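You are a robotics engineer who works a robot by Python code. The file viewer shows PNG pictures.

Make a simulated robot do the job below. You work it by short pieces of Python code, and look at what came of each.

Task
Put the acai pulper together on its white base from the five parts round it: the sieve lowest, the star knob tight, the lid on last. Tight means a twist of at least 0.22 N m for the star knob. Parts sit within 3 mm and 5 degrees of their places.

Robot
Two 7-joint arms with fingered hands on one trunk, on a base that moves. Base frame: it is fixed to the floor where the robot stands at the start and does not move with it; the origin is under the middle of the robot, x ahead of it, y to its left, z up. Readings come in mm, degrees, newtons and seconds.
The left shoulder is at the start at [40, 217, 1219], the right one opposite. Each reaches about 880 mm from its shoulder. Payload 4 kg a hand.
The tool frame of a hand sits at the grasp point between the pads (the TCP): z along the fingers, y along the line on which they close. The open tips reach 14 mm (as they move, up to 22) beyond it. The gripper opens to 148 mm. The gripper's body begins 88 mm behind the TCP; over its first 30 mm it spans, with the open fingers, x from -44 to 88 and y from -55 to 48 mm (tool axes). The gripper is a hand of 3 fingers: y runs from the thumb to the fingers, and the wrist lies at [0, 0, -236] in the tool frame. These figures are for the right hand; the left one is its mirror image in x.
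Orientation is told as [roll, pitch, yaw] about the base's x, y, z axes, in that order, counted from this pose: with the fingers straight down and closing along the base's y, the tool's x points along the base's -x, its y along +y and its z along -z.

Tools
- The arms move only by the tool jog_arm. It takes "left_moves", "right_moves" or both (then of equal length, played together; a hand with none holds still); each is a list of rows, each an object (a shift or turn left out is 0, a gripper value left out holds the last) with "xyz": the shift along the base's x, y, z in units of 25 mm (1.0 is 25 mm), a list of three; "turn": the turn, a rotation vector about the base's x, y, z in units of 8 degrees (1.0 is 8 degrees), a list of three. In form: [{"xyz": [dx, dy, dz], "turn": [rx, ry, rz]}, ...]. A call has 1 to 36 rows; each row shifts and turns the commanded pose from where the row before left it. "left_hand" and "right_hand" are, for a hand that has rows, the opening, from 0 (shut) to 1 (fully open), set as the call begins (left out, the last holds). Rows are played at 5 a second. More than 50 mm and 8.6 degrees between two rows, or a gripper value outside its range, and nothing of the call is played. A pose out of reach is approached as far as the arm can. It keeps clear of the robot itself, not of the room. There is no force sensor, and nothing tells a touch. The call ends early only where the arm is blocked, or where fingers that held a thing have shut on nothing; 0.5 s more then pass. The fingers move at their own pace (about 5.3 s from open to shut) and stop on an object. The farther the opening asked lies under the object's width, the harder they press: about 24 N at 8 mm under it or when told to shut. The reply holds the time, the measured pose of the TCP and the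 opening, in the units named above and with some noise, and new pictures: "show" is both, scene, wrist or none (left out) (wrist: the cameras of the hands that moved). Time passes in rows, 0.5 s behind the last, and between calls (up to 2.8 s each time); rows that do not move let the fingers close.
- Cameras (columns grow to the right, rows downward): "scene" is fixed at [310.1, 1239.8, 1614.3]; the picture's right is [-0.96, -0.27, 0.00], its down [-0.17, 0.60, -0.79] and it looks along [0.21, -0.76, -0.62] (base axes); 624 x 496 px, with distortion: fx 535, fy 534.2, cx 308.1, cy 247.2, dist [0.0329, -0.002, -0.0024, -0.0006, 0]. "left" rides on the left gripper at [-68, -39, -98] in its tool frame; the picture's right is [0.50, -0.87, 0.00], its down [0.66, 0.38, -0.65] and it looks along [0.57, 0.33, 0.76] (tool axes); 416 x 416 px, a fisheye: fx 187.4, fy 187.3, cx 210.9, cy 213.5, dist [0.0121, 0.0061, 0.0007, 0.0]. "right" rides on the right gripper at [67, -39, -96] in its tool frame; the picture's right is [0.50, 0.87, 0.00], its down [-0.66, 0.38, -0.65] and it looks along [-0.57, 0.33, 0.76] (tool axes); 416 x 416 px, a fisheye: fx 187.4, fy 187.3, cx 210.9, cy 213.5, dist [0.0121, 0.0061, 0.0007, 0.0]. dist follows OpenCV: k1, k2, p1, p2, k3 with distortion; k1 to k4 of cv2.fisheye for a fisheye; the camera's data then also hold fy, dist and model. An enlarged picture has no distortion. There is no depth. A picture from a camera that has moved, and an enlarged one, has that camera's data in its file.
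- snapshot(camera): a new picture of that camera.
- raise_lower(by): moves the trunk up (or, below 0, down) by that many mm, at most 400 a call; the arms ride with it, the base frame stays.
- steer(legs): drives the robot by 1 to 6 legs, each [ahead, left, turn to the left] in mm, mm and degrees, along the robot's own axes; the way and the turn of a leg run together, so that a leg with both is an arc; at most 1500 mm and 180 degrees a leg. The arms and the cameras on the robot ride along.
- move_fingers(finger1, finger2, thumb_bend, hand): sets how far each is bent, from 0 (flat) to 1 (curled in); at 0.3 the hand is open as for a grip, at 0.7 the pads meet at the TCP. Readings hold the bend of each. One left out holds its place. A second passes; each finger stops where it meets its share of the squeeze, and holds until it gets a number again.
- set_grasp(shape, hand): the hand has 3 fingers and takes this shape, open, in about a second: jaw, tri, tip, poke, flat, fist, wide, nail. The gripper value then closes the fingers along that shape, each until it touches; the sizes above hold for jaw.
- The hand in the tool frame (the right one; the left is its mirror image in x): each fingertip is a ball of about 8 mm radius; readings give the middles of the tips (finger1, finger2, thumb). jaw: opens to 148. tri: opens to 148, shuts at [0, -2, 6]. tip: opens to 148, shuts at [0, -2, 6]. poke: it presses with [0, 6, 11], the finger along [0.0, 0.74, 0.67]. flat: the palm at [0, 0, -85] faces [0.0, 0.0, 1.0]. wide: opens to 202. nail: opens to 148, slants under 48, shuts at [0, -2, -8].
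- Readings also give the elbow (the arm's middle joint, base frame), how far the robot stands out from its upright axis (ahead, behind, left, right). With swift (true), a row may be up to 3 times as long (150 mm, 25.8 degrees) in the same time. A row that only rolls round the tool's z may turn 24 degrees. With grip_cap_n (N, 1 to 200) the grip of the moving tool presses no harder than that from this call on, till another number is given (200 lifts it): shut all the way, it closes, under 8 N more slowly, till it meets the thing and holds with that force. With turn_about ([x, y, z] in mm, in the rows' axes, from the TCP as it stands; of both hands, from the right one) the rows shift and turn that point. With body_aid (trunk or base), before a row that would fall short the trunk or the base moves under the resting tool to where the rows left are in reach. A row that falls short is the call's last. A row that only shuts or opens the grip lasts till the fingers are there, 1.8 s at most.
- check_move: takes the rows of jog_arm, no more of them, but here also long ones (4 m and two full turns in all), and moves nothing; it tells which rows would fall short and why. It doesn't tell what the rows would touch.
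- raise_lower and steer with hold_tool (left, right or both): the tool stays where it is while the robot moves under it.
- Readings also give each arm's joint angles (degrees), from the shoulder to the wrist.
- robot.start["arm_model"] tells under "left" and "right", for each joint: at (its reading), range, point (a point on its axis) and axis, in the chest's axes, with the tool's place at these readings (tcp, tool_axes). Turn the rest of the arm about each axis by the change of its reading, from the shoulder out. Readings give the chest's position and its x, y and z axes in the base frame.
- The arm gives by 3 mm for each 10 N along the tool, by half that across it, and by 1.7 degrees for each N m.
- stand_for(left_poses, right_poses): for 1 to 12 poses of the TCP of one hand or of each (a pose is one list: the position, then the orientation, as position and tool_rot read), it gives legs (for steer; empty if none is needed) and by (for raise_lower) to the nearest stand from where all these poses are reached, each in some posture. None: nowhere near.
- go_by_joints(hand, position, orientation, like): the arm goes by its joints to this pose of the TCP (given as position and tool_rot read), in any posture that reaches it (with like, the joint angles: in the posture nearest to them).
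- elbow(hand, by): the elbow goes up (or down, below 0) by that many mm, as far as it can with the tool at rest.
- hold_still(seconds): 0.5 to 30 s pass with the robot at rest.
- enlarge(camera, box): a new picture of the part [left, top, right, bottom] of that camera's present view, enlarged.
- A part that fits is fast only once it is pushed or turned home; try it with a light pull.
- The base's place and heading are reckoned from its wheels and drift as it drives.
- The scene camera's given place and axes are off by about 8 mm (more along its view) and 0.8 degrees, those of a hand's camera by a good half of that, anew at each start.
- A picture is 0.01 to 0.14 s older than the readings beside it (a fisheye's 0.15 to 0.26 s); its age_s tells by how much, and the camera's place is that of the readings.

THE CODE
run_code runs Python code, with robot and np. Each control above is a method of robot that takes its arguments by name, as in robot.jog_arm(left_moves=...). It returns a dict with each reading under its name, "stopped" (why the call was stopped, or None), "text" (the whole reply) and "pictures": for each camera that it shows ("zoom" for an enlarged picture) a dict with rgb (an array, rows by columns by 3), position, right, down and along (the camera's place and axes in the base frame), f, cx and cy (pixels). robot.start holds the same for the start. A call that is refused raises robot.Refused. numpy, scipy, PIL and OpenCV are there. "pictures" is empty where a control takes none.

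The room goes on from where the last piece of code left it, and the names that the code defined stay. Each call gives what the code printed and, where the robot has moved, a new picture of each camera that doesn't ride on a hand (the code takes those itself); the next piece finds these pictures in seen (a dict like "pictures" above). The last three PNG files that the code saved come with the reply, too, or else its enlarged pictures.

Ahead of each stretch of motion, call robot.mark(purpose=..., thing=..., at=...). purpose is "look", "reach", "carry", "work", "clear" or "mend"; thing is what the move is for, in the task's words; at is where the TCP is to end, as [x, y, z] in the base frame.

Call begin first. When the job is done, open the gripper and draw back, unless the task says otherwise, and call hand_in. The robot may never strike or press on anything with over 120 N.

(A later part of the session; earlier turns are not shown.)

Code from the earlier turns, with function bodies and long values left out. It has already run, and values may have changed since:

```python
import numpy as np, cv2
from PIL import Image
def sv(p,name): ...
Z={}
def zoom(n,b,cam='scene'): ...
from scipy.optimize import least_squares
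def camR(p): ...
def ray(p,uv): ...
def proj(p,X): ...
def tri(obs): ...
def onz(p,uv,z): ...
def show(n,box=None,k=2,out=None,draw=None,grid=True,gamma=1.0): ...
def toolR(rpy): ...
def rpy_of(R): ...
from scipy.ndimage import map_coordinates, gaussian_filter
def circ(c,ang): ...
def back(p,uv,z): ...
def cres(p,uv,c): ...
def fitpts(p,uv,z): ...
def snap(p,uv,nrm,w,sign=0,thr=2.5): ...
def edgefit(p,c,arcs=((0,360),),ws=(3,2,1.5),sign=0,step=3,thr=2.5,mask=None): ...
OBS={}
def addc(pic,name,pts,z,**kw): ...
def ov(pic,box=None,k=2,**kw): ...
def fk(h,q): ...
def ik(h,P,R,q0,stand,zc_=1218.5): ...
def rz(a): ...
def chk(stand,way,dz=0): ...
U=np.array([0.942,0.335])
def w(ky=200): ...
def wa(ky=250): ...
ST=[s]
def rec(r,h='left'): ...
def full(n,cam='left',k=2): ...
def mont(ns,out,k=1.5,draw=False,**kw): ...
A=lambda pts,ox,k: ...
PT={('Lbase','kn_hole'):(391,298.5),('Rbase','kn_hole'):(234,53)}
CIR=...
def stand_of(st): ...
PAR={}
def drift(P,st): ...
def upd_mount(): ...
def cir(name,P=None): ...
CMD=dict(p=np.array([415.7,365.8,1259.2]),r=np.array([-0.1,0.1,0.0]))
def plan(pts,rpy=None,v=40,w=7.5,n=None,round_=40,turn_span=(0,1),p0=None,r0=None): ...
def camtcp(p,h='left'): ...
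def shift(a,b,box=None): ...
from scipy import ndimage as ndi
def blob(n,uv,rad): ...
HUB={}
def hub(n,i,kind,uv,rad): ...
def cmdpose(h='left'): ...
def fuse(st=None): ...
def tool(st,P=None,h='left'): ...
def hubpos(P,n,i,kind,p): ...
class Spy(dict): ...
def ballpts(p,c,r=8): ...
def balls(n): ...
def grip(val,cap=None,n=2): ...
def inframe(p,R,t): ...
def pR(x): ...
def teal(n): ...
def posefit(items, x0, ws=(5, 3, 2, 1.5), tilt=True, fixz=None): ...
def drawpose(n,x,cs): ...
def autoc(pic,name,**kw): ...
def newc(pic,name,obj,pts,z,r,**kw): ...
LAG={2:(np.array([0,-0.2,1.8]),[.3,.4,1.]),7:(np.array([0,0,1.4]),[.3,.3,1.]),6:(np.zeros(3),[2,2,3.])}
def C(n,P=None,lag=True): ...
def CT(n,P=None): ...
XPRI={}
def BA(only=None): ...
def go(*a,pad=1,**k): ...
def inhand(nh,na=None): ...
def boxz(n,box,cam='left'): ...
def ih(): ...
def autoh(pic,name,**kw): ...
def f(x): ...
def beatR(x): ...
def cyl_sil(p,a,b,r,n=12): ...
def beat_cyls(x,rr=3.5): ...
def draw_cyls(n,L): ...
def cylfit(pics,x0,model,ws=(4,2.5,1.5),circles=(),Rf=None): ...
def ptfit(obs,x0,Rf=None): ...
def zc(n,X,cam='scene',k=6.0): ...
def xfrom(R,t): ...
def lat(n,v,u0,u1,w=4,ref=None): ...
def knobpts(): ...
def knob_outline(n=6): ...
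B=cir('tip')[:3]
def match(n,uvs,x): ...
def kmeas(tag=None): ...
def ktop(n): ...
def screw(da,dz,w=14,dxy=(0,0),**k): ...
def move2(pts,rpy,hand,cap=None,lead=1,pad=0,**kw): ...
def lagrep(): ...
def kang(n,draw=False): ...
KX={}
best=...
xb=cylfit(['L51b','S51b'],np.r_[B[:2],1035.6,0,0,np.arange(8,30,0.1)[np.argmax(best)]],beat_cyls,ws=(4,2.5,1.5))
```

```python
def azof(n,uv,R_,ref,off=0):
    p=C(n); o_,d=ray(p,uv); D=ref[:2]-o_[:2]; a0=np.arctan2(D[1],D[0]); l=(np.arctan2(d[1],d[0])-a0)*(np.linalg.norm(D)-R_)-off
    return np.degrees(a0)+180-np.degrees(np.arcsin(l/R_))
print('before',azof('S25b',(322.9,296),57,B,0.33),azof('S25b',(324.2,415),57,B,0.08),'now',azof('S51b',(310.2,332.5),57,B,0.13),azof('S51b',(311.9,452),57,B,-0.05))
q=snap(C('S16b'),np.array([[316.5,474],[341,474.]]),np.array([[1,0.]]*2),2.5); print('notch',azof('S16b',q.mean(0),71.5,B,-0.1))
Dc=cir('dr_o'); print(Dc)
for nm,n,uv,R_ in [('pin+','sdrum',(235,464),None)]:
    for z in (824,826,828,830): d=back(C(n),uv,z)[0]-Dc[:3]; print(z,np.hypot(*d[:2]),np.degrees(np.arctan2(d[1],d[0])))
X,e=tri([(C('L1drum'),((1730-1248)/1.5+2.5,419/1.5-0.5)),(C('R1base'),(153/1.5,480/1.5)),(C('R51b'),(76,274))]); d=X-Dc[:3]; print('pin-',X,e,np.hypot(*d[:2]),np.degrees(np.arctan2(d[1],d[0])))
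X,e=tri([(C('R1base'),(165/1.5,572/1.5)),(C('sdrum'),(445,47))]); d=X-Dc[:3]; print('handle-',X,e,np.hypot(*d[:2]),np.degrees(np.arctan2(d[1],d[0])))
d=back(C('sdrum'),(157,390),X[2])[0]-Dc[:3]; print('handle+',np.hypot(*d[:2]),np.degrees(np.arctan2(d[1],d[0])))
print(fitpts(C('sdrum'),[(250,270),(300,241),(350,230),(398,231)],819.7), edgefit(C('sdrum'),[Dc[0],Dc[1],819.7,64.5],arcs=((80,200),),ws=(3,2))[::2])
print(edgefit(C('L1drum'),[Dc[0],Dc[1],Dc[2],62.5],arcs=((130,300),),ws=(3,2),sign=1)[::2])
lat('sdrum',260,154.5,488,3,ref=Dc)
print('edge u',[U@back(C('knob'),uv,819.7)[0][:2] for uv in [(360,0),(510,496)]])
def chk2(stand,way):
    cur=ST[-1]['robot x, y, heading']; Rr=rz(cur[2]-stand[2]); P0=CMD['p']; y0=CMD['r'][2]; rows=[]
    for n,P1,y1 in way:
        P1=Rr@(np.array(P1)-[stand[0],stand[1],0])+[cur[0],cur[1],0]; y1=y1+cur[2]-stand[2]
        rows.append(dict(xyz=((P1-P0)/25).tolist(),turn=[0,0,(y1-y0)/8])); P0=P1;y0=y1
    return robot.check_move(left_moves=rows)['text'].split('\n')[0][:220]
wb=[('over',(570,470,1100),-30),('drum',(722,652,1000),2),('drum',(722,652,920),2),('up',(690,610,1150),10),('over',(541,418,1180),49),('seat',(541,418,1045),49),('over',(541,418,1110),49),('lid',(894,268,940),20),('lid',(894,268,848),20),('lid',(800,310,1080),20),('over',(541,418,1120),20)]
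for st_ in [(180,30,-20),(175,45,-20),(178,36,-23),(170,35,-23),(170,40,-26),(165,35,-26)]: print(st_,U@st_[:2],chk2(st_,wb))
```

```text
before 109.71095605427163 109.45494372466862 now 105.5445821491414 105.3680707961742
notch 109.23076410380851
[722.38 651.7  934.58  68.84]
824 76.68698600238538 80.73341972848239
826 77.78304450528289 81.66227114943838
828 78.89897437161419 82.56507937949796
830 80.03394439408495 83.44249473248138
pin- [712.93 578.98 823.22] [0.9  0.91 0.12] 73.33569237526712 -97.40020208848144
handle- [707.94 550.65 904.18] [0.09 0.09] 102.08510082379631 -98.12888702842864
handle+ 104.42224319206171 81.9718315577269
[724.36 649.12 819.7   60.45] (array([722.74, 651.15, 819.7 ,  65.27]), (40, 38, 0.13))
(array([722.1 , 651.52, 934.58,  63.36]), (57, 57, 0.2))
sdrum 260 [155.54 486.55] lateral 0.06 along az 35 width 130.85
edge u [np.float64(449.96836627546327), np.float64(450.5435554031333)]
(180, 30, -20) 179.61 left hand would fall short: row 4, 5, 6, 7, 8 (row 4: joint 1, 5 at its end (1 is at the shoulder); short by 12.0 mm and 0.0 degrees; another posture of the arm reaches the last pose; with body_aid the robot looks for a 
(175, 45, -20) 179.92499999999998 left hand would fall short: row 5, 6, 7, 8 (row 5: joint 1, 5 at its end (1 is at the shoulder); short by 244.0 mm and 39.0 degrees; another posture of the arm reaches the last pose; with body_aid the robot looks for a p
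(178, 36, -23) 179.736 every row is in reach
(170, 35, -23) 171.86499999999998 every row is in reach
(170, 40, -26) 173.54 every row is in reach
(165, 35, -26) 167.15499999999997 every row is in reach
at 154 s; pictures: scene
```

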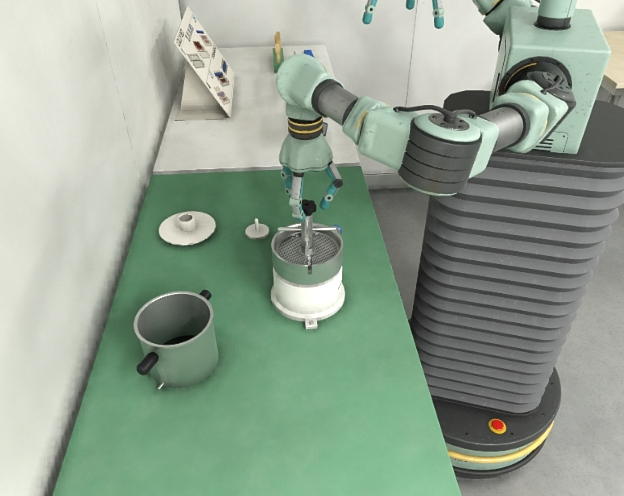

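```python
CMD['p']=cmdpose(); p=CMD['p']
r=go([p+[0,0,35],[560,445,1105]],[0,0,-35],hand=1.0,v=16,round_=20,pad=0,w=8.4,turn_span=(0.15,1))
robot.mark(purpose='reach',thing='drum',at=[722,652,927])
r=rec(robot.steer(legs=[[53,22.5,-25]],hold_tool='left')); print(r['text'])
STAND0=len(ST)-1
def stand_of(st): return 0 if st==0 else (1 if st<STAND0 else 2)
full('l53'); full('r53','right'); print([ST[i]['left_elbow'] for i in (9,12,18,20)])
```

```text
st 52 t 156.4 stopped None pos [560.4, 444.1, 1106.1] rot [0.2, -0.3, -35.3] open 147.5 
  q [119.0, 66.5, -105.4, 100.6, -119.3, 122.1, -133.9] tips [[-71.0, 41.3, 5.4], [70.6, 40.9, 6.3], [0.9, -81.9, 6.4]] chest [120.2, 30.9, 1217.5]
  rows 7 err [ 0.4 -0.9  1.1] [ 0.2 -0.3 -0.3]
st 53 t 162.3 stopped None pos [567.7, 437.2, 1104.9] rot [0.0, -0.2, -36.2] open 147.5 
  q [103.7, 110.5, -71.2, 124.1, -150.8, 165.2, -159.2] tips [[-71.0, 41.3, 5.4], [70.6, 40.9, 6.3], [0.9, -81.9, 6.4]] chest [174.6, 41.3, 1217.0]
time: 162.3
left_position: [567.7, 437.2, 1104.9]
left_tool_rot: [0.0, -0.2, -36.2]
left_opening: 147.5
left_shape: jaw
left_bend: [0.3, 0.3, 0.3]
left_fingertips: [[-71.0, 41.3, 5.4], [70.6, 40.9, 6.3], [0.9, -81.9, 6.4]]
left_joint angles: [103.7, 110.5, -71.2, 124.1, -150.8, 165.2, -159.2]
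left_elbow: [368.2, 577.9, 1202.6]
right_position: [463.6, -71.8, 1312.3]
right_tool_rot: [-0.2, 0.2, -26.1]
right_opening: 147.8
right_shape: jaw
right_bend: [0.3, 0.3, 0.3]
right_fingertips: [[70.5, 40.9, 5.5], [-71.5, 41.1, 5.9], [-0.9, -81.5, 6.2]]
right_joint angles: [129.2, 7.8, -73.8, 92.9, -97.6, 133.5, 137.5]
right_elbow: [351.5, -315.2, 1455.8]
trunk travel left (down, up): [-388.0, 117.0]
robot x, y, heading: [169.1, 39.6, -26.2]
stands out: [396.0, 276.0, 634.0, 297.0]
chest position: [174.6, 41.3, 1217.0]
chest axes: [[0.8977, -0.4406, -0.0023], [0.4406, 0.8977, -0.0021], [0.003, 0.0008, 1.0]]
[[182.4, 614.2, 1195.4], [321.7, 567.4, 1218.9], [484.3, 378.7, 1127.5], [321.0, 569.2, 1270.6]]
at 162 s; pictures: scene, l53.png, r53.png
```

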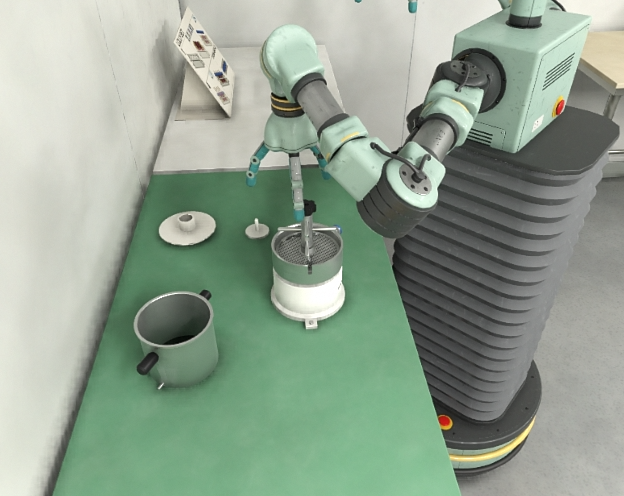

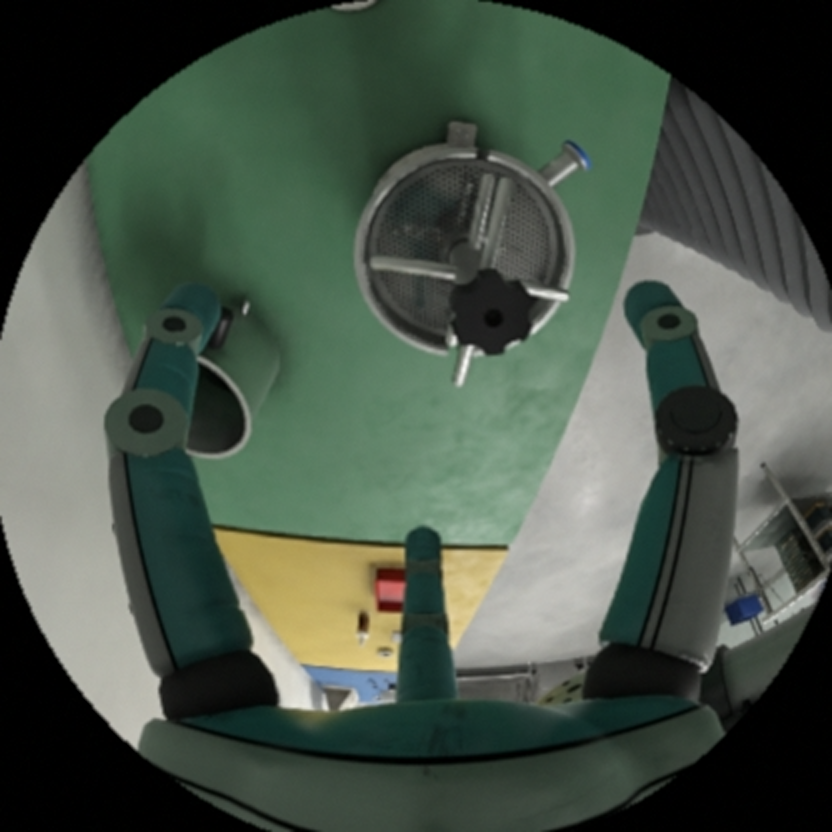

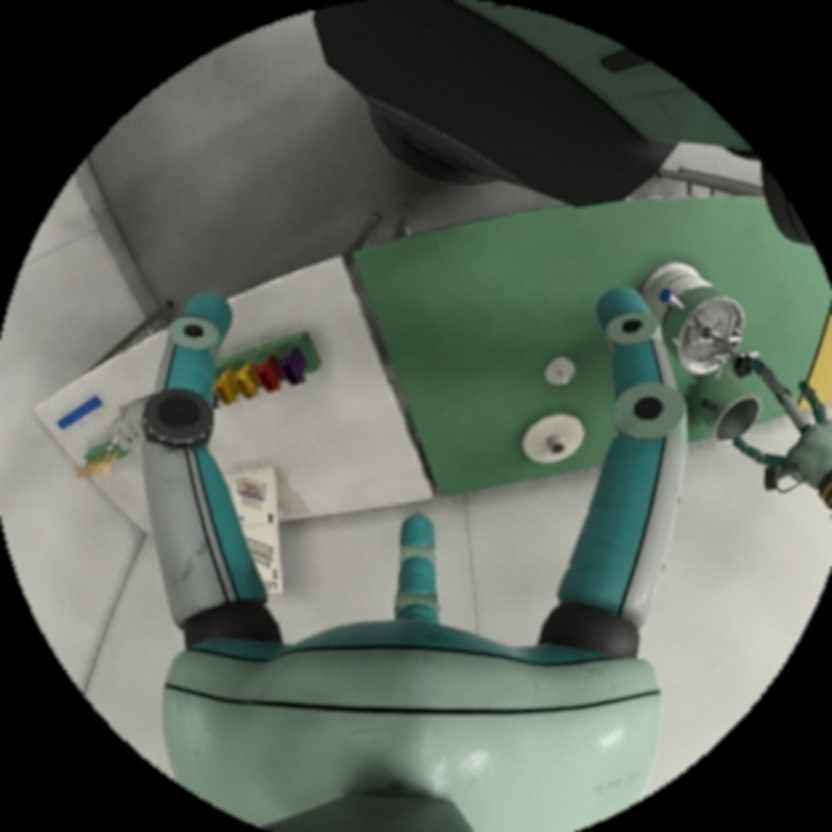

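```python
zc('L53b',B-[0,0,70],'left',2.4); zc('L53k',B+[0,0,7],'left',6); zc('S53',ST[-1]['left_position'],'scene',5); zc('R53',B-[0,0,50],'right',7); zc('R53l',cir('lid_o')[:3],'right',9)
autoc('L53b','rim_o',sign=-1,ws=(8,4,2,1.5),arcs=((-180,-80),(-45,90)),step=2)
CIR['kn_seat']=['base',1055.3,4.27]
autoc('L53k','kn_seat',sign=1,ws=(16,8,3,1.5),step=8); autoc('S51','kn_seat',sign=1,ws=(2,1.5),step=8)
autoc('R53l','lid_o',sign=-1,ws=(10,4,2,1.5))
SD=BA(only=['drift','base','kn_seat'])
def w2o(X):
    D,d=drift(PAR,len(ST)-1); return D.T@(np.array(X,float)-d)
def dyaw(): return PAR[('drift',stand_of(len(ST)-1))][2]
mont(['L53b','L53k','R53l'],'a',draw=True); show('S53',draw=balls('S53'))
CMD['p']=cmdpose(); CMD['r']=rpy_of(ST[-1]['left_R']); print(CMD)
cur=ST[-1]['robot x, y, heading']
wb=[('a',(650,555,1090),-5),('drum',(722,652,1000),22),('drum',(722,652,920),22),('up',(700,625,1150),30),('over',(541,418,1175),49),('seat',(541,418,1045),49),('over',(541,418,1110),49),('lid',(894,268,940),20),('lid',(894,268,848),20),('lid',(800,310,1080),20),('over',(541,418,1120),20)]
print(chk2(cur,wb))
```

```text
read/cam/cmd [ 567.7  437.2 1104.9] [ 567.05  436.2  1104.38] [ 567.77  436.96 1105.24] rot [0.0, -0.2, -36.2] [  0.04  -0.21 -36.38]
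L53b rim_o [541.96 413.78 962.59  70.09] (118, 35, 0.41)
Traceback (most recent call last):
  File "code8", line 40, in <lambda>
    o=least_squares(lambda x:cres(p,e,np.array([x[0],x[1],c[2],x[2]])),c[[0,1,3]],loss='cauchy',f_scale=0.4)
                             ~~~~^^^^^^^^^^^^^^^^^^^^^^^^^^^^^^^^^^^^^
  File "code8", line 10, in cres
    uv=np.array(uv,float); e=f(uv); g=np.hypot(f(uv+[.5,0])-f(uv-[.5,0]),f(uv+[0,.5])-f(uv-[0,.5]))
                             ~^^^^
  File "code8", line 9, in <lambda>
    f=lambda q:np.hypot(*(back(p,q,c[2])[:,:2]-c[:2]).T)-c[3]
                          ~~~~^^^^^^^^^^
  File "code8", line 6, in back
    uv=np.atleast_2d(np.array(uv,float)); d=np.c_[(uv-[p['cx'],p['cy']])/p['f'],np.ones(len(uv))]@camR(p).T
                                                   ~~^~~~~~~~~~~~~~~~~~
ValueError: operands could not be broadcast together with shapes (1,0) (2,)
at 162 s; pictures: scene, 743_zoom.png, 745_zoom.png, 746_zoom.png
```

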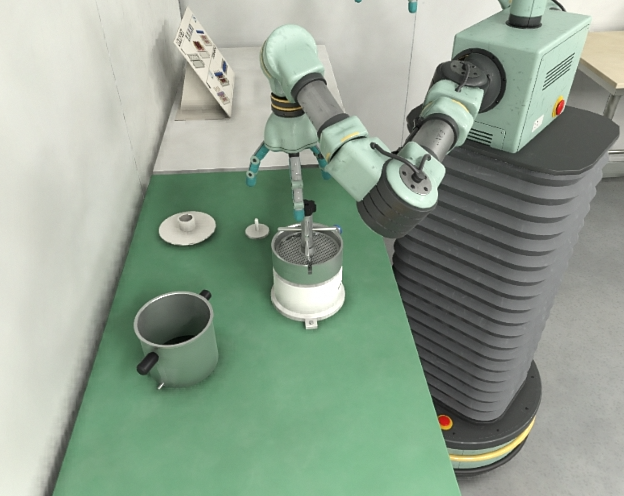

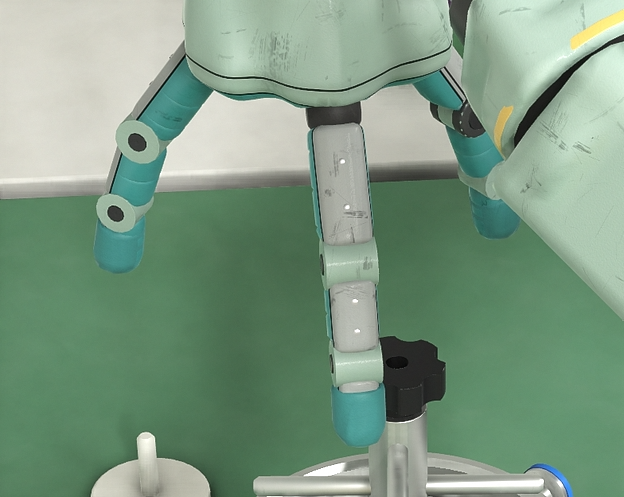

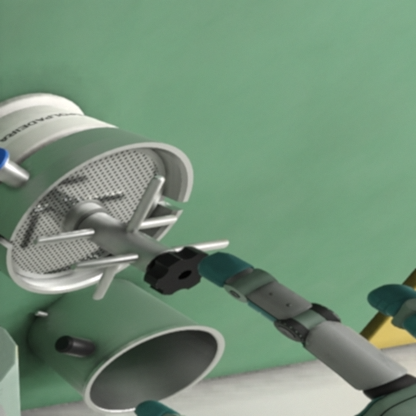

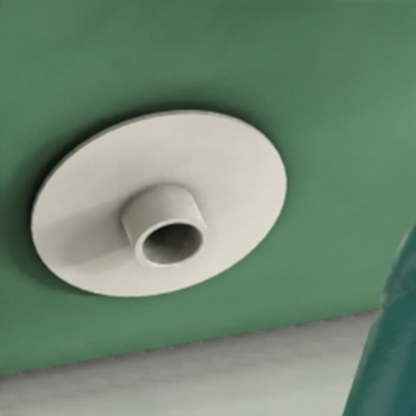

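```python
OBS.pop(('L53b','rim_o'),None)
Image.fromarray(np.hstack([show(n,None,2,gamma=0.7,draw=[proj(C(n),circ(cir(k),np.arange(0,360,10)))],out='a') for n,k in(('L53b','rim_o'),('L53k','kn_seat'))])).save('a.png')
```

```text
at 162 s; pictures: a.png
```

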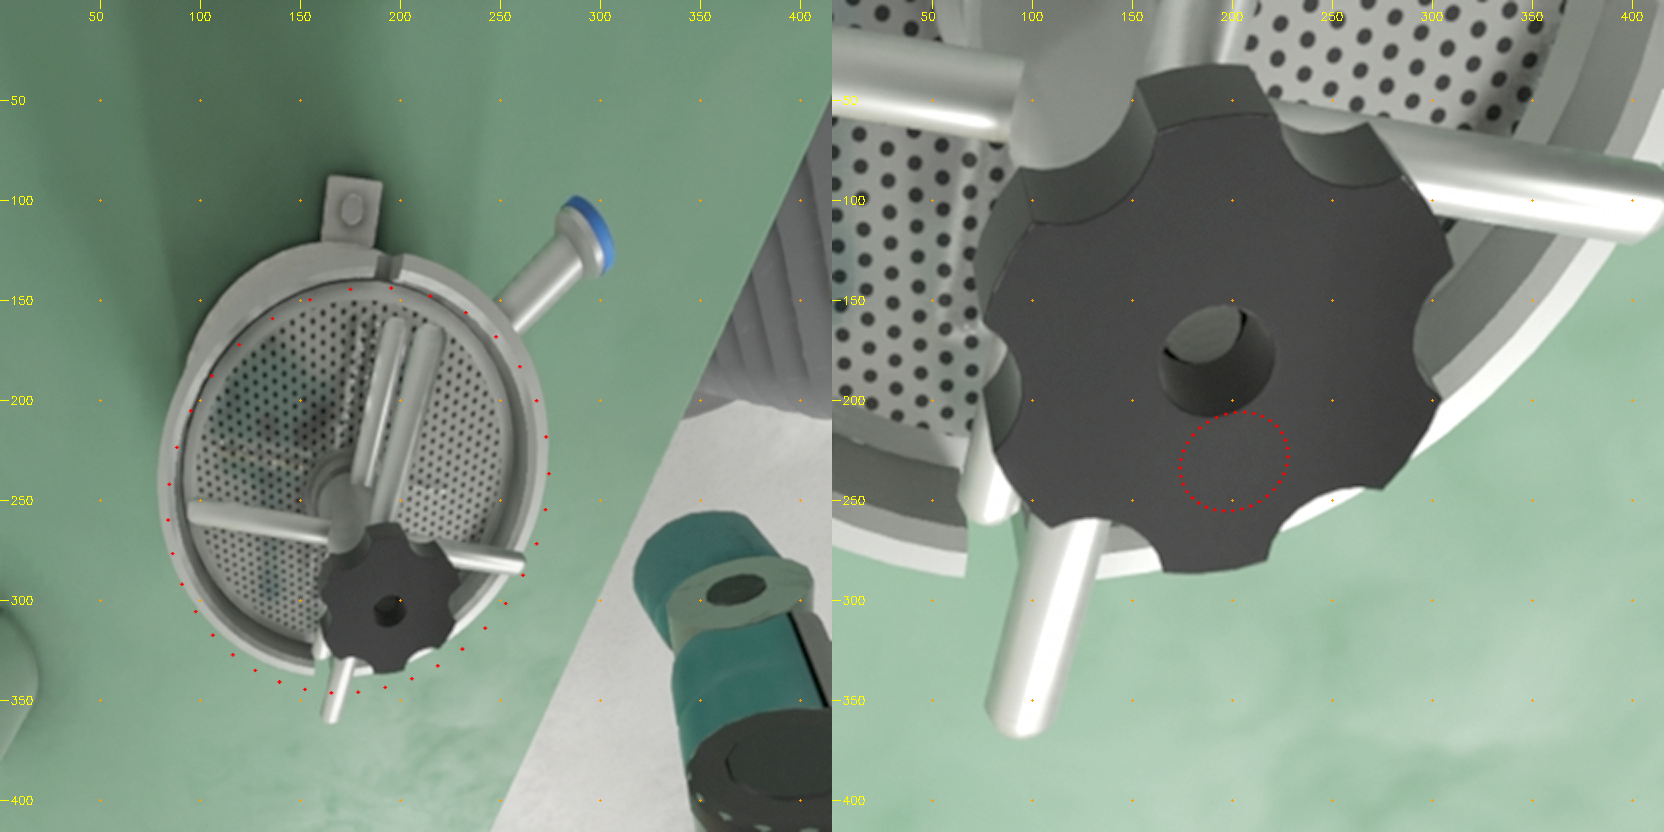

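```python
newc('L53b','rim_o','base',A([(158,490),(548,430),(450,266),(280,668),(190,592),(505,580)],0,2),962.6,72,sign=-1,arcs=((-180,-80),(10,100)),step=2)
newc('L53k','kn_seat','base',A([(1160,368),(1275,355),(1225,305),(1208,416)],832,2),1055.3,4.27,step=8,thr=1.2,ws=(2.5,1.5))
autoc('S51','kn_seat',sign=1,ws=(2,1.5),step=8)
newc('R53l','lid_o','lid',[(32,225),(287,183),(195,112),(130,297),(90,146),(240,262)],832,70,sign=-1)
PT[('R53','kn_seat')]=(185,274)
hub('S53',0,'d',(115,213),14);hub('S53',0,'p',(136,141),16);hub('L53b',2,'d',(368,295),22); del HUB[('L53b',2,'d')]
XPRI[('drift',2)]=(np.zeros(3),[6,6,1.5]); PAR[('drift',2)]=np.array([0,0,0.8]); LAG[53]=(np.zeros(3),[.7,.7,.3])
XPRI[('hub','d',53)]=(np.array([78.3,-15.5]),[.5,.5])
SD=BA(only=['drift','base','kn_seat','53'])
def w2o(X):
    D,d=drift(PAR,len(ST)-1); return D.T@(np.array(X,float)-d)
def dyaw(): return PAR[('drift',stand_of(len(ST)-1))][2]
B=cir('tip')[:3]; Dc=cir('dr_o'); print(Dc,w2o(Dc[:3]),w2o(B))
CMD['p']=cmdpose(); CMD['r']=rpy_of(ST[-1]['left_R']); print(CMD)
cur=ST[-1]['robot x, y, heading']
wb=[('a',(650,555,1090),-5),('drum',(722,652,1000),22),('drum',(722,652,920),22),('up',(700,625,1150),30),('over',(541,418,1175),49),('seat',(541,418,1045),49),('over',(541,418,1110),49),('lid',(894,268,940),20),('lid',(894,268,848),20),('lid',(800,310,1080),20),('over',(541,418,1120),20)]
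print(chk2(cur,[(n,w2o(p),y) for n,p,y in wb]))
```

```text
L53b rim_o [546.69 411.16 962.6   71.99] (95, 89, 0.08)
L53k kn_seat [ 546.35  411.1  1055.3     4.52] (45, 37, 0.29)
S51 kn_seat [ 540.66  417.61 1055.3     4.25] (45, 45, 0.23)
R53l lid_o [898.25 253.86 832.    69.96] (120, 105, 0.2)
S53 0 d [115.06 213.26] [0.06 0.26]
S53 0 p [136.86 142.04] [0.86 1.04]
L53b 2 d [367.5  294.59] [-0.5  -0.41]
big: [(('Rd2', 'dr_o'), 12)]
('c', 'kn_seat') [1054.98    4.48] +- [0.65 0.05]
('cam', 'left') [-0.23  1.59  4.15  0.6   0.14  0.17] +- [0.24 0.23 0.64 0.05 0.05 0.07]
('cam', 'right') [10.19 -1.64 -8.34 -0.2   0.25  0.39] +- [0.84 0.99 1.02 0.08 0.07 0.1 ]
('cam', 'scene') [-0.94 -4.86  5.51  0.14 -0.52 -0.27] +- [0.79 0.86 1.   0.05 0.03 0.05]
('drift', 0) [-0.45  0.2  -0.1 ] +- [0.68 0.8  0.08]
('drift', 2) [ 0.84 -0.55  1.02] +- [1.11 1.47 0.15]
('hub', 'd', 53) [ 78.03 -15.63] +- [0.43 0.46]
('hub', 'p', 53) [ 66.13 -48.03] +- [0.71 0.79]
('lag', 53) [ 0.42  0.3  -0.05] +- [0.49 0.6  0.28]
('o', 'base') [540.7  417.75] +- [0.23 0.26]
('st', 'left', 53) [-0.1  -0.07 -0.01 -0.03  0.04 -0.01] +- [0.56 0.57 0.39 0.06 0.07 0.08]
('st', 'right', 53) [ 0.11  0.07 -0.11  0.    0.02 -0.  ] +- [0.56 0.57 0.46 0.07 0.06 0.07]
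[722.38 651.7  934.1   68.84] [732.49 642.   934.1 ] [ 546.69  411.32 1048.19]
{'p': array([ 567.77,  436.96, 1105.24]), 'r': array([  0.02,  -0.2 , -36.29])}
every row is in reach
at 162 s; pictures: scene
```

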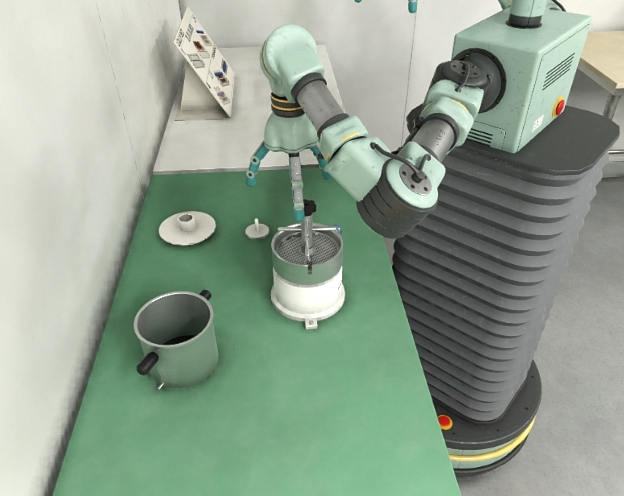

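```python
G=w2o(Dc[:3])
r=go([w2o([650,555,1095]),G+[0,0,80],G+[0,0,24]],[0,0,22-dyaw()],v=24,round_=45,pad=1)
st=len(ST)-1; Rt,tt=tool(st); print(r['left_elbow'])
zc('L54d',G-[0,0,10],'left',1.7); zc('S54',Dc[:3]+[0,0,5],'scene',4.5)
rim=circ(Dc,np.arange(0,360,6))
show('L54d',None,2.5,draw=[proj(C('L54d'),rim)]); show('S54',draw=balls('S54'))
```

```text
st 54 t 166.4 stopped None pos [734.1, 642.0, 959.2] rot [0.0, -0.2, 20.7] open 147.5 
  q [75.3, 94.1, -82.5, 54.0, -116.8, 101.9, -115.0] tips [[-71.0, 41.3, 5.4], [70.6, 40.9, 6.3], [0.9, -81.9, 6.4]] chest [175.4, 42.9, 1216.6]
  rows 19 err [ 1.61 -0.    1.1 ] [ 0.   -0.2  -0.28]
read/cam/cmd [734.1 642.  959.2] [733.64 640.84 959.34] [732.55 642.17 958.24] rot [0.0, -0.2, 20.7] [ 0.1  -0.11 20.63]
[468.1, 543.5, 1221.0]
at 166 s; pictures: scene, L54d.png, S54.png
```

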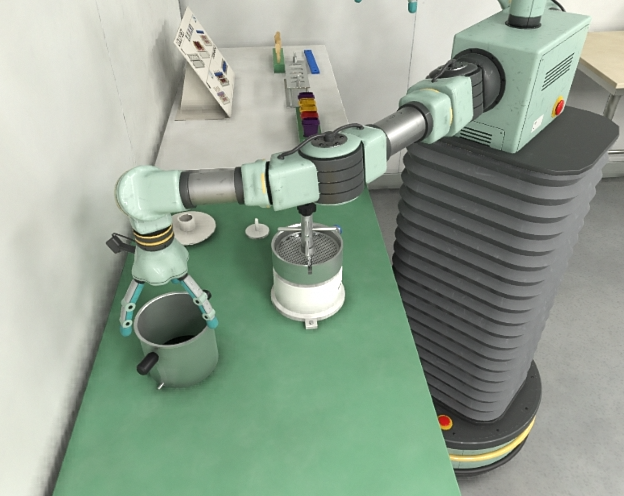

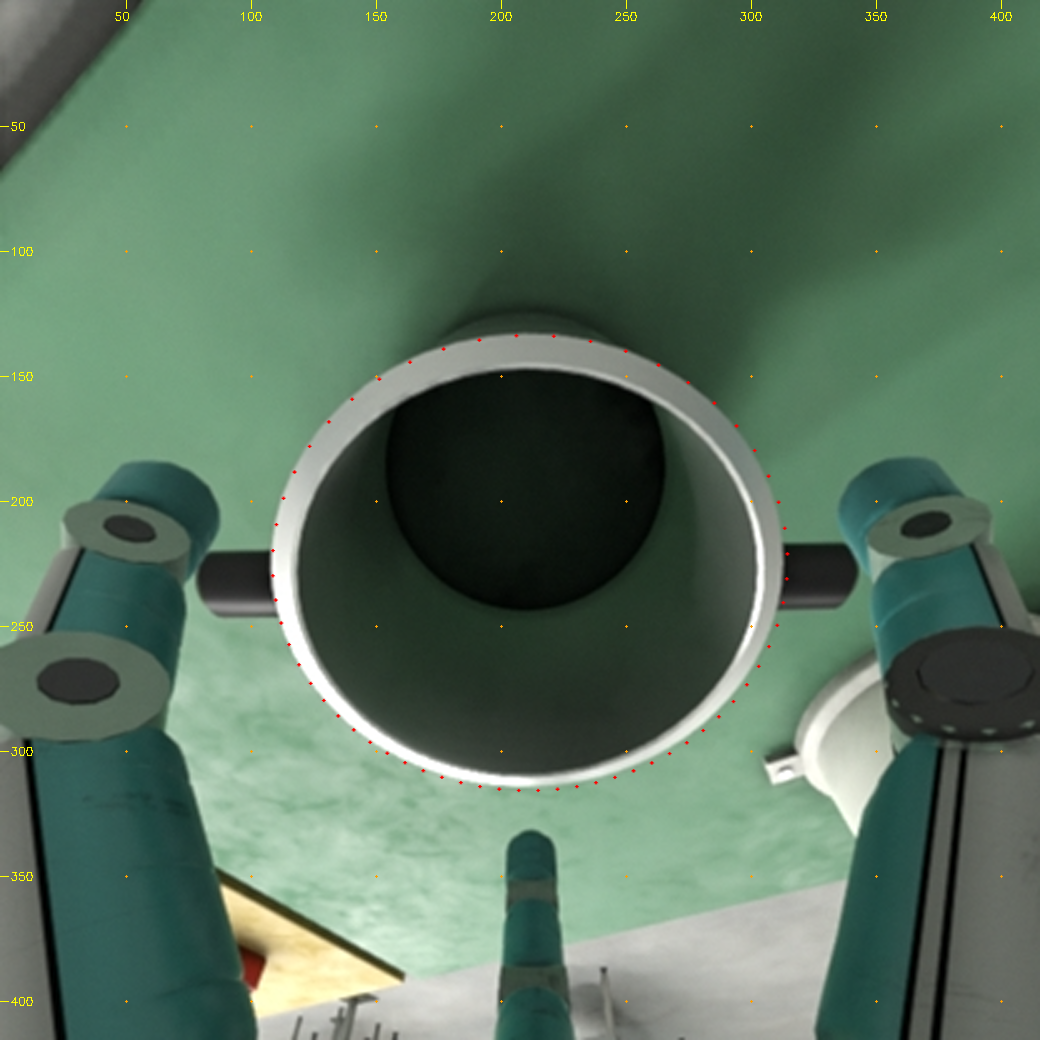

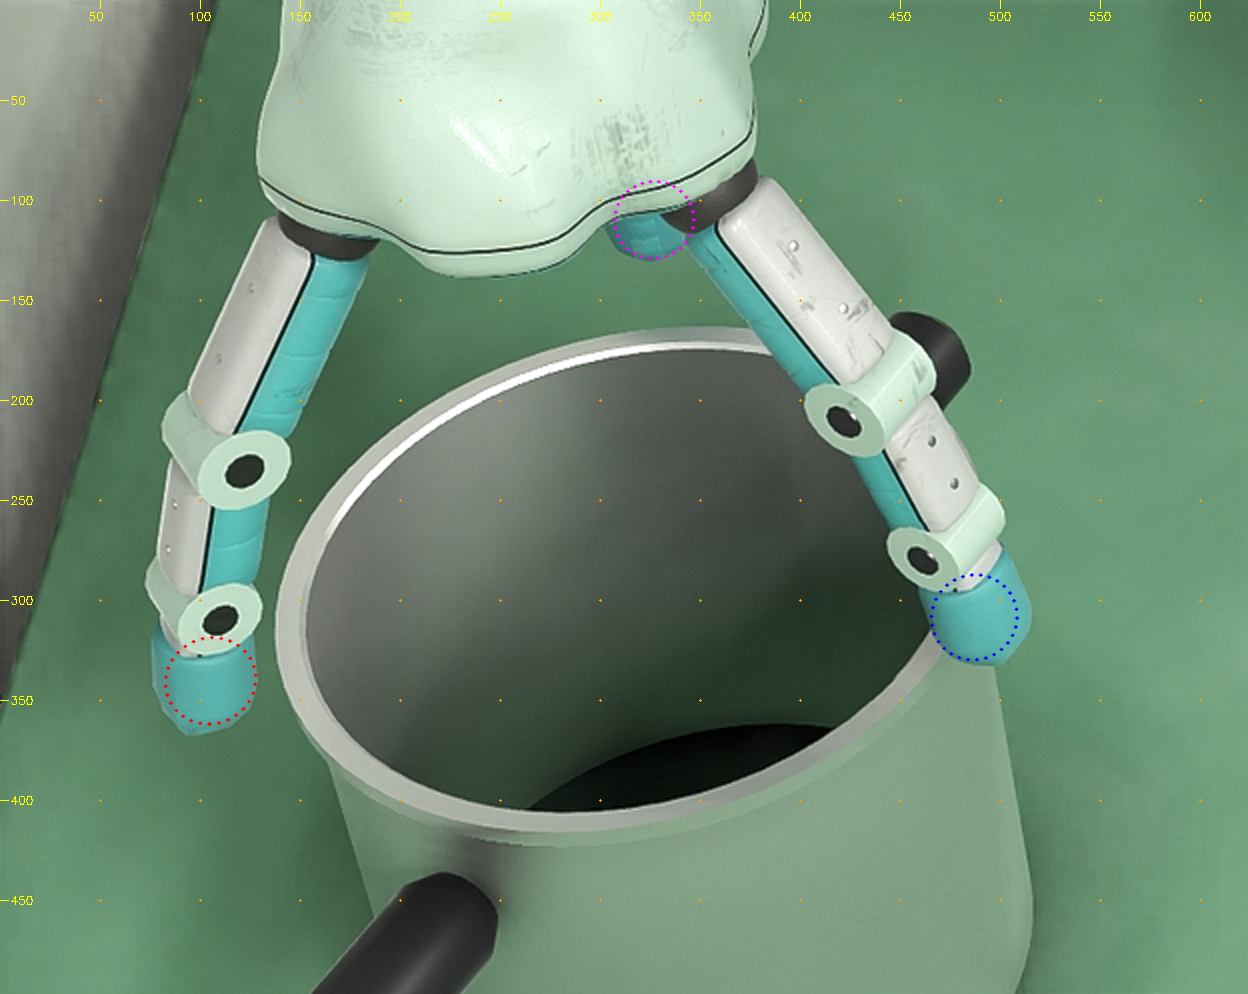

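```python
autoc('L54d','dr_o',sign=-1,ws=(3,2,1.5))
hub('S54',0,'d',(110,310),13);hub('S54',1,'d',(461,281),12);hub('S54',0,'p',(122,235),15);hub('S54',1,'p',(422,210),14);hub('L54d',0,'d',(52,211),15)
SD=BA(only=['drift','dr','54']); Rt,tt=tool(54); Dc=cir('dr_o'); d=rz(-dyaw())@(Dc[:3]-tt); print(d)
p=CMD['p']+np.r_[d[:2],0]
go([p-[0,0,7],p+[0,0,d[2]-8]],[0,0.15,22.3-dyaw()],v=8,round_=5,pad=0)
grip(0,30,n=3)
st=len(ST)-1; Rt,tt=tool(st)
def dh():
    st=len(ST)-1; n='L%dd'%st; boxz(n,[70,75,350,355]); p=CT(n); c,e,q=edgefit(p,[0,0,-8,68.84],sign=-1,ws=(7,3,1.5),mask=teal(n),step=2)
    x=least_squares(lambda x:cres(inframe(p,pR(x),x[:3]),e,np.array([0,0,0,68.84])),[c[0],c[1],-8,0,0],loss='cauchy',f_scale=0.4).x; print('drum in hand',x,q); OBS_=e
    show(n,None,2.2,draw=[e],out='d'); return x
dh(); zc('S56',Dc[:3]-[0,0,30],'scene',4.2); show('S56')
```

```text
L54d dr_o [723.67 652.28 934.1   67.94] (120, 120, 0.25)
S54 0 d [109.84 309.97] [-0.16 -0.03]
S54 1 d [460.82 280.18] [-0.18 -0.82]
S54 0 p [122.04 235.19] [0.04 0.19]
S54 1 p [421.26 210.67] [-0.74  0.67]
L54d 0 d [ 51.57 211.13] [-0.43  0.13]
big: [(('Rd2', 'dr_o'), 12)]
('c', 'dr_o') [933.8   68.84] +- [0.68 0.13]
('cam', 'left') [-0.24  1.42  4.05  0.61  0.15  0.19] +- [0.23 0.21 0.62 0.05 0.05 0.07]
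('cam', 'right') [10.28 -1.57 -8.28 -0.2   0.24  0.4 ] +- [0.84 0.99 1.   0.07 0.07 0.09]
('cam', 'scene') [-0.91 -4.69  5.56  0.14 -0.52 -0.28] +- [0.78 0.84 0.98 0.05 0.03 0.05]
('drift', 0) [-0.55  0.25 -0.1 ] +- [0.68 0.8  0.08]
('drift', 2) [ 0.27 -0.21  0.95] +- [1.03 1.1  0.11]
('hub', 'd', 54) [ 78.8  -14.68] +- [0.26 0.76]
('hub', 'p', 54) [ 67.3  -46.96] +- [0.38 0.93]
('o', 'drum') [722.59 651.61] +- [0.34 0.37]
('st', 'left', 54) [-0.24 -0.08  0.54 -0.07  0.05 -0.04] +- [0.51 0.48 0.36 0.08 0.07 0.08]
[ -0.44   0.61 -25.56]
st 55 t 168.1 stopped None pos [731.4, 643.0, 924.2] rot [0.1, -0.1, 21.3] open 147.5 
  q [72.0, 93.3, -87.7, 53.4, -107.5, 93.0, -111.4] tips [[-71.0, 41.3, 5.4], [70.6, 40.9, 6.3], [0.9, -81.9, 6.4]] chest [175.5, 42.9, 1216.6]
  rows 7 err [-0.65  0.39 -0.34] [ 0.1  -0.25 -0.05]
st 56 t 169.7 stopped None pos [732.6, 641.6, 923.5] rot [-0.2, 0.0, 21.1] open 131.3 
  q [71.9, 93.2, -87.9, 52.9, -107.0, 92.9, -111.9] tips [[-61.8, 37.6, 5.8], [59.9, 34.7, 6.4], [0.0, -72.4, 6.6]] chest [175.3, 42.7, 1216.6]
read/cam/cmd [732.6 641.6 923.5] [732.47 642.25 923.74] [731.93 642.62 924.64] rot [-0.2, 0.0, 21.1] [-0.16  0.04 21.06]
drum in hand [ -1.74  -0.1  -10.72  -0.27  -0.1 ] (180, 142, 0.2)
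at 170 s; pictures: scene, d.png, S56.png
```

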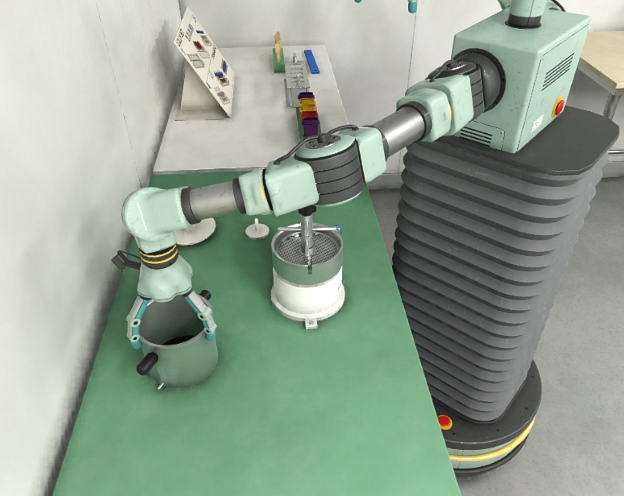

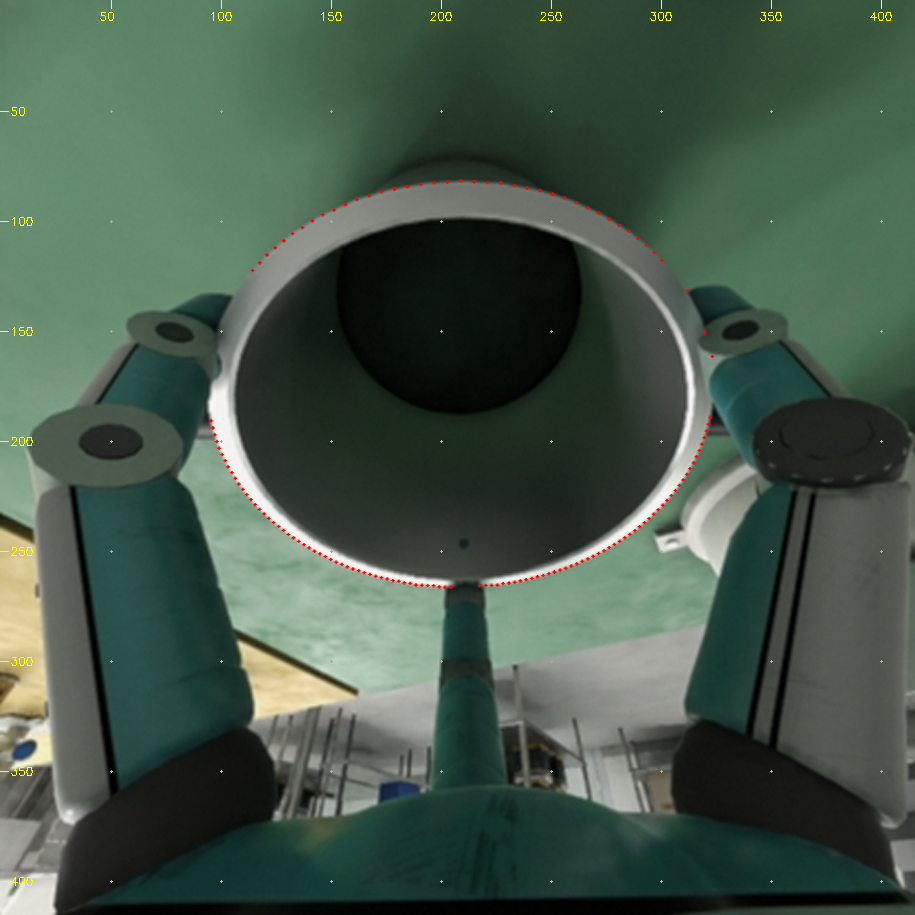

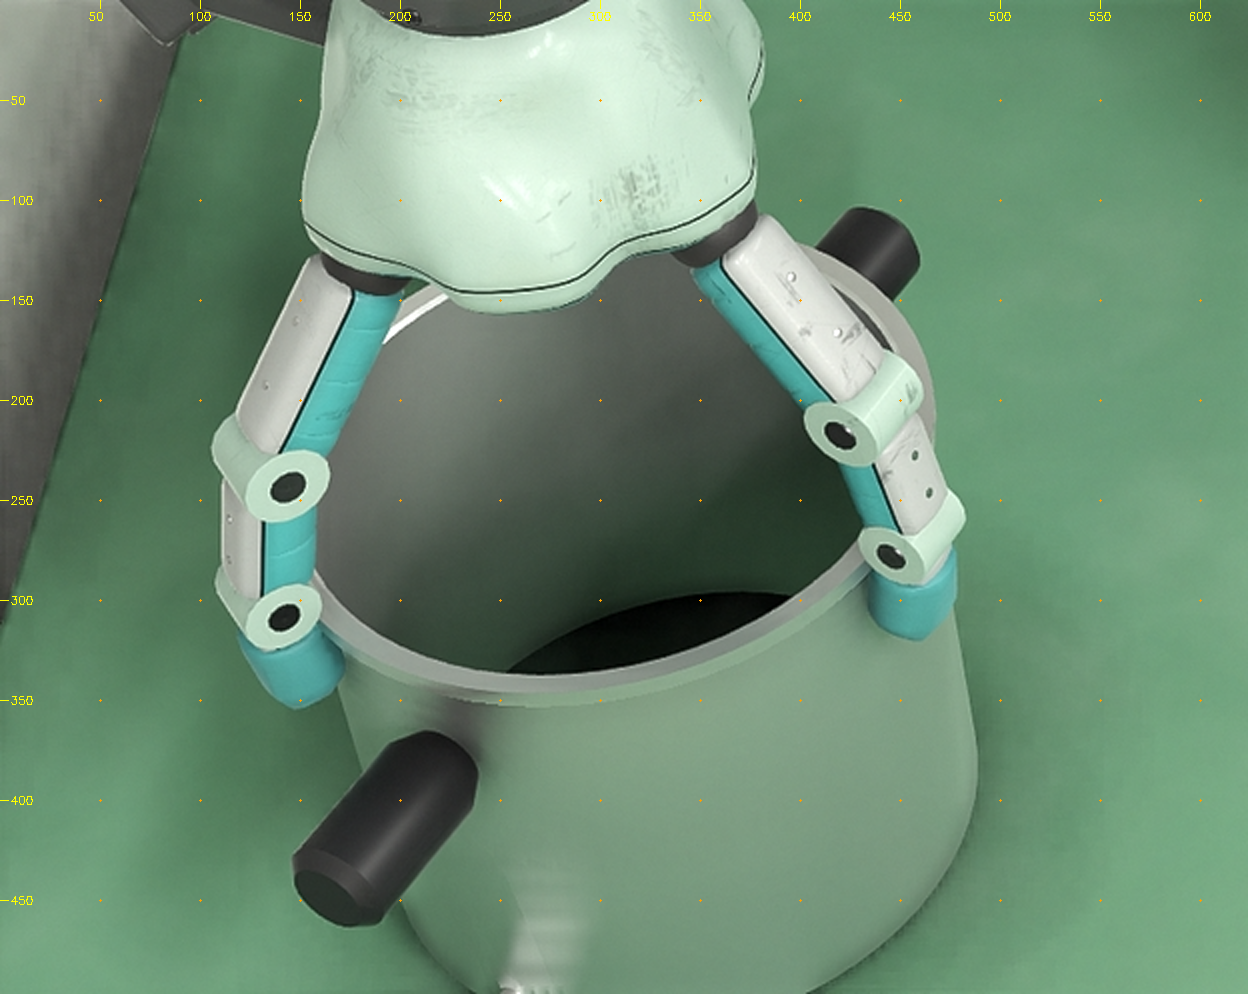

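```python
B=cir('tip')[:3]
robot.mark(purpose='carry',thing='drum',at=w2o([B[0],B[1],1049]).tolist())
r=go([CMD['p']+[0,0,30]],v=5,pad=1)
st=len(ST)-1; Rt,tt=tool(st); xd=dh(); zc('S57',Dc[:3]-[0,0,30],'scene',4.0); show('S57')
```

```text
st 57 t 173.0 stopped None pos [730.6, 642.8, 955.3] rot [0.0, 0.1, 21.2] open 131.3 
  q [73.5, 94.7, -81.9, 55.0, -115.3, 100.9, -113.7] tips [[-63.6, 36.1, 5.6], [59.6, 33.8, 6.7], [0.5, -74.2, 7.2]] chest [176.0, 44.1, 1217.0]
  rows 11 err [-1.45  0.19  0.76] [ 0.   -0.05 -0.15]
read/cam/cmd [730.6 642.8 955.3] [730.97 643.54 954.12] [731.61 643.13 954.54] rot [0.0, 0.1, 21.2] [-0.08  0.14 21.05]
drum in hand [ -2.15  -0.26 -10.22  -0.59  -0.23] (180, 129, 0.36)
at 173 s; pictures: scene, d.png, S57.png
```

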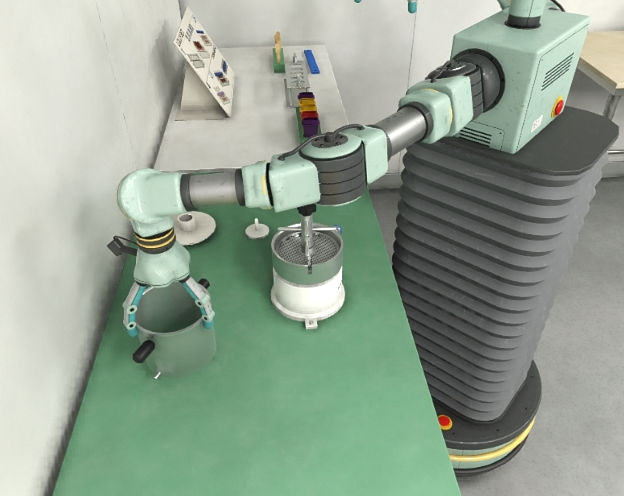

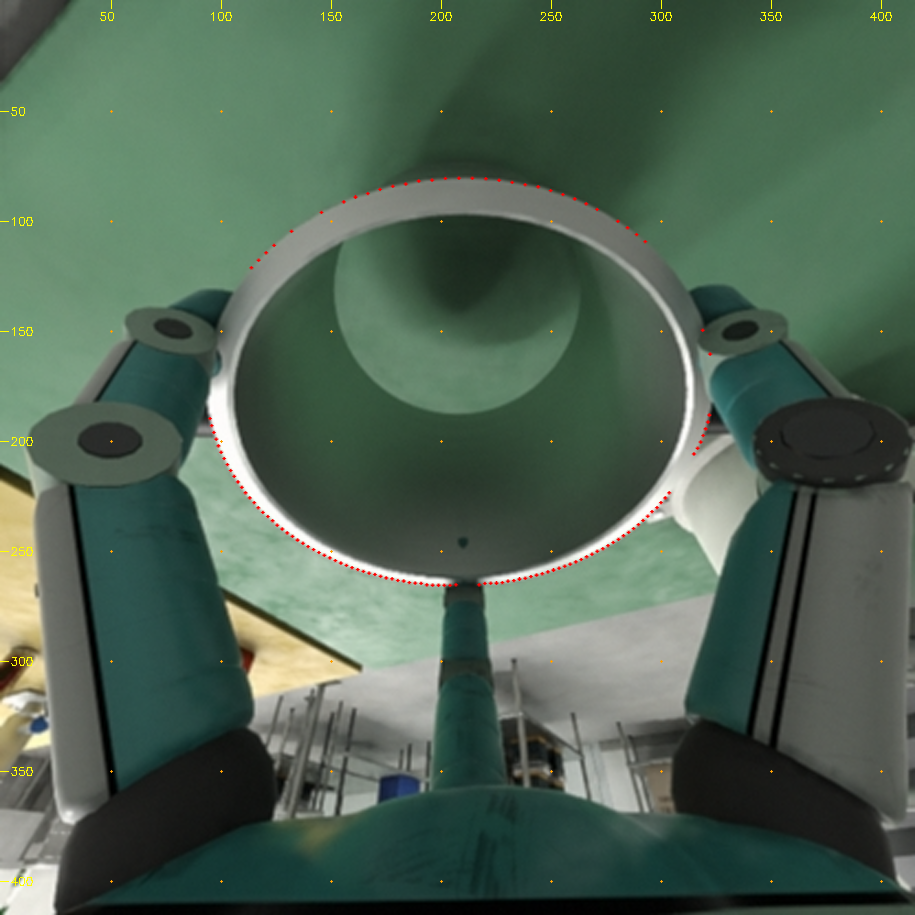

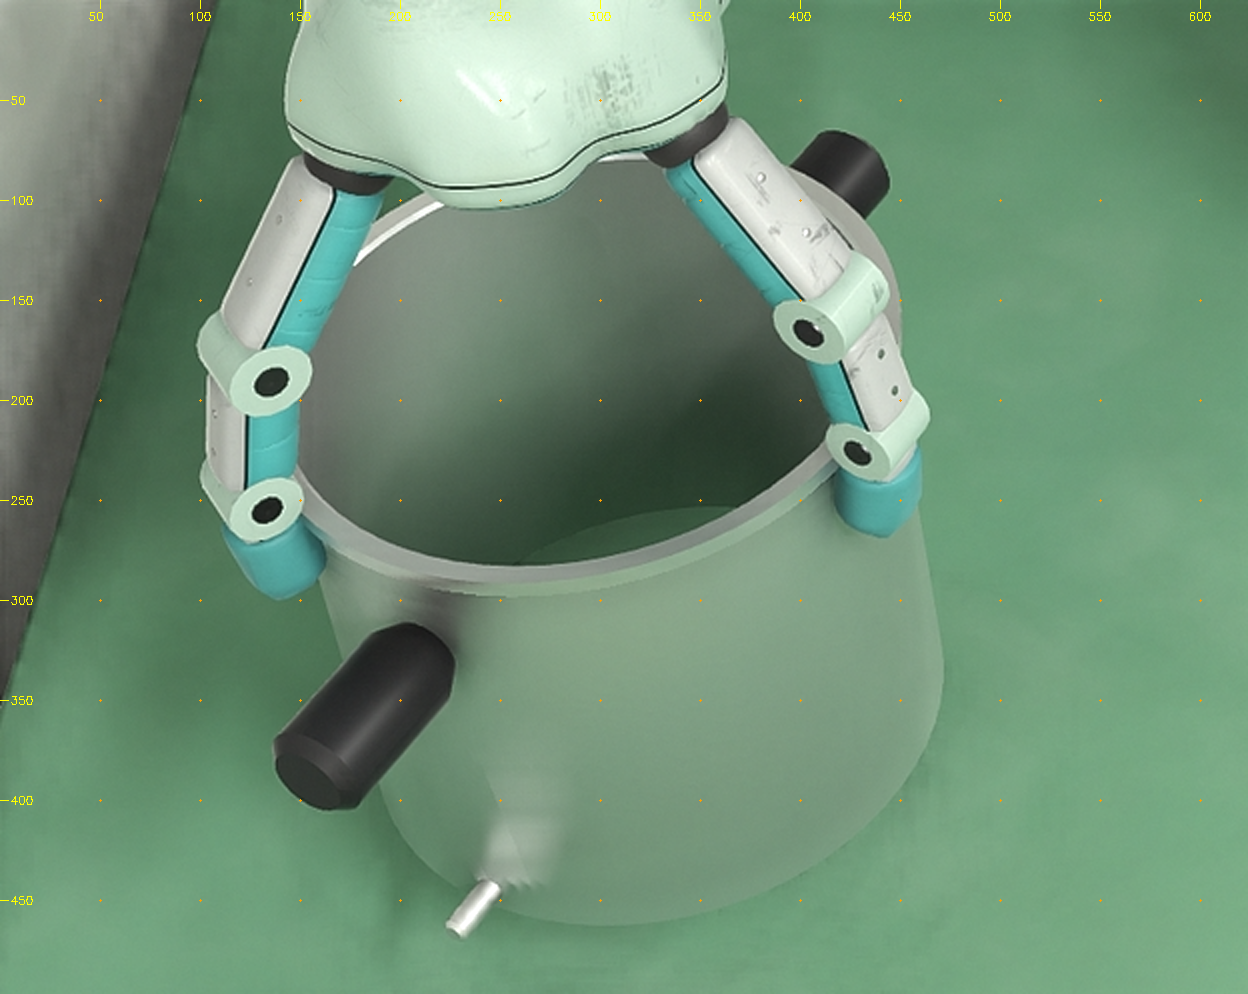

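```python
yaw=49.3-dyaw(); Rd=toolR([0,0,yaw]); T=w2o([B[0],B[1],1140])-Rd@[xd[0],xd[1],0]; print(T)
CMD['p']=cmdpose(); p=CMD['p']
r=go([p+[0,0,40],w2o([665,580,1174]),T+[0,0,34],T],[0,0.1,yaw+0.2],v=18,round_=40,pad=1)
if r and not r['stopped']:
    st=len(ST)-1; Rt,tt=tool(st); xd=dh(); print(r['left_elbow']); zc('S58',[B[0],B[1],1045],'scene',4.0); show('S58'); zc('R58',w2o([B[0],B[1],1030]),'right',5.5); show('R58')
```

```text
[ 545.21  409.84 1140.  ]
st 58 t 179.8 stopped None pos [544.9, 408.0, 1140.5] rot [0.1, 0.3, 48.3] open 130.9 
  q [70.5, 115.7, -43.1, 127.9, -115.8, 136.4, -47.4] tips [[-63.4, 34.9, 6.2], [59.8, 34.4, 7.5], [0.5, -74.2, 7.2]] chest [174.9, 41.3, 1217.2]
  rows 31 err [-0.31 -1.84  0.5 ] [ 0.1   0.2  -0.25]
read/cam/cmd [ 544.9  408.  1140.5] [ 544.29  407.96 1140.41] [ 545.83  409.54 1140.43] rot [0.1, 0.3, 48.3] [ 0.16  0.33 48.19]
drum in hand [ -2.19  -0.78 -10.24  -0.35  -0.38] (180, 54, 0.24)
[337.3, 576.1, 1284.4]
at 180 s; pictures: scene, d.png, S58.png, R58.png
```

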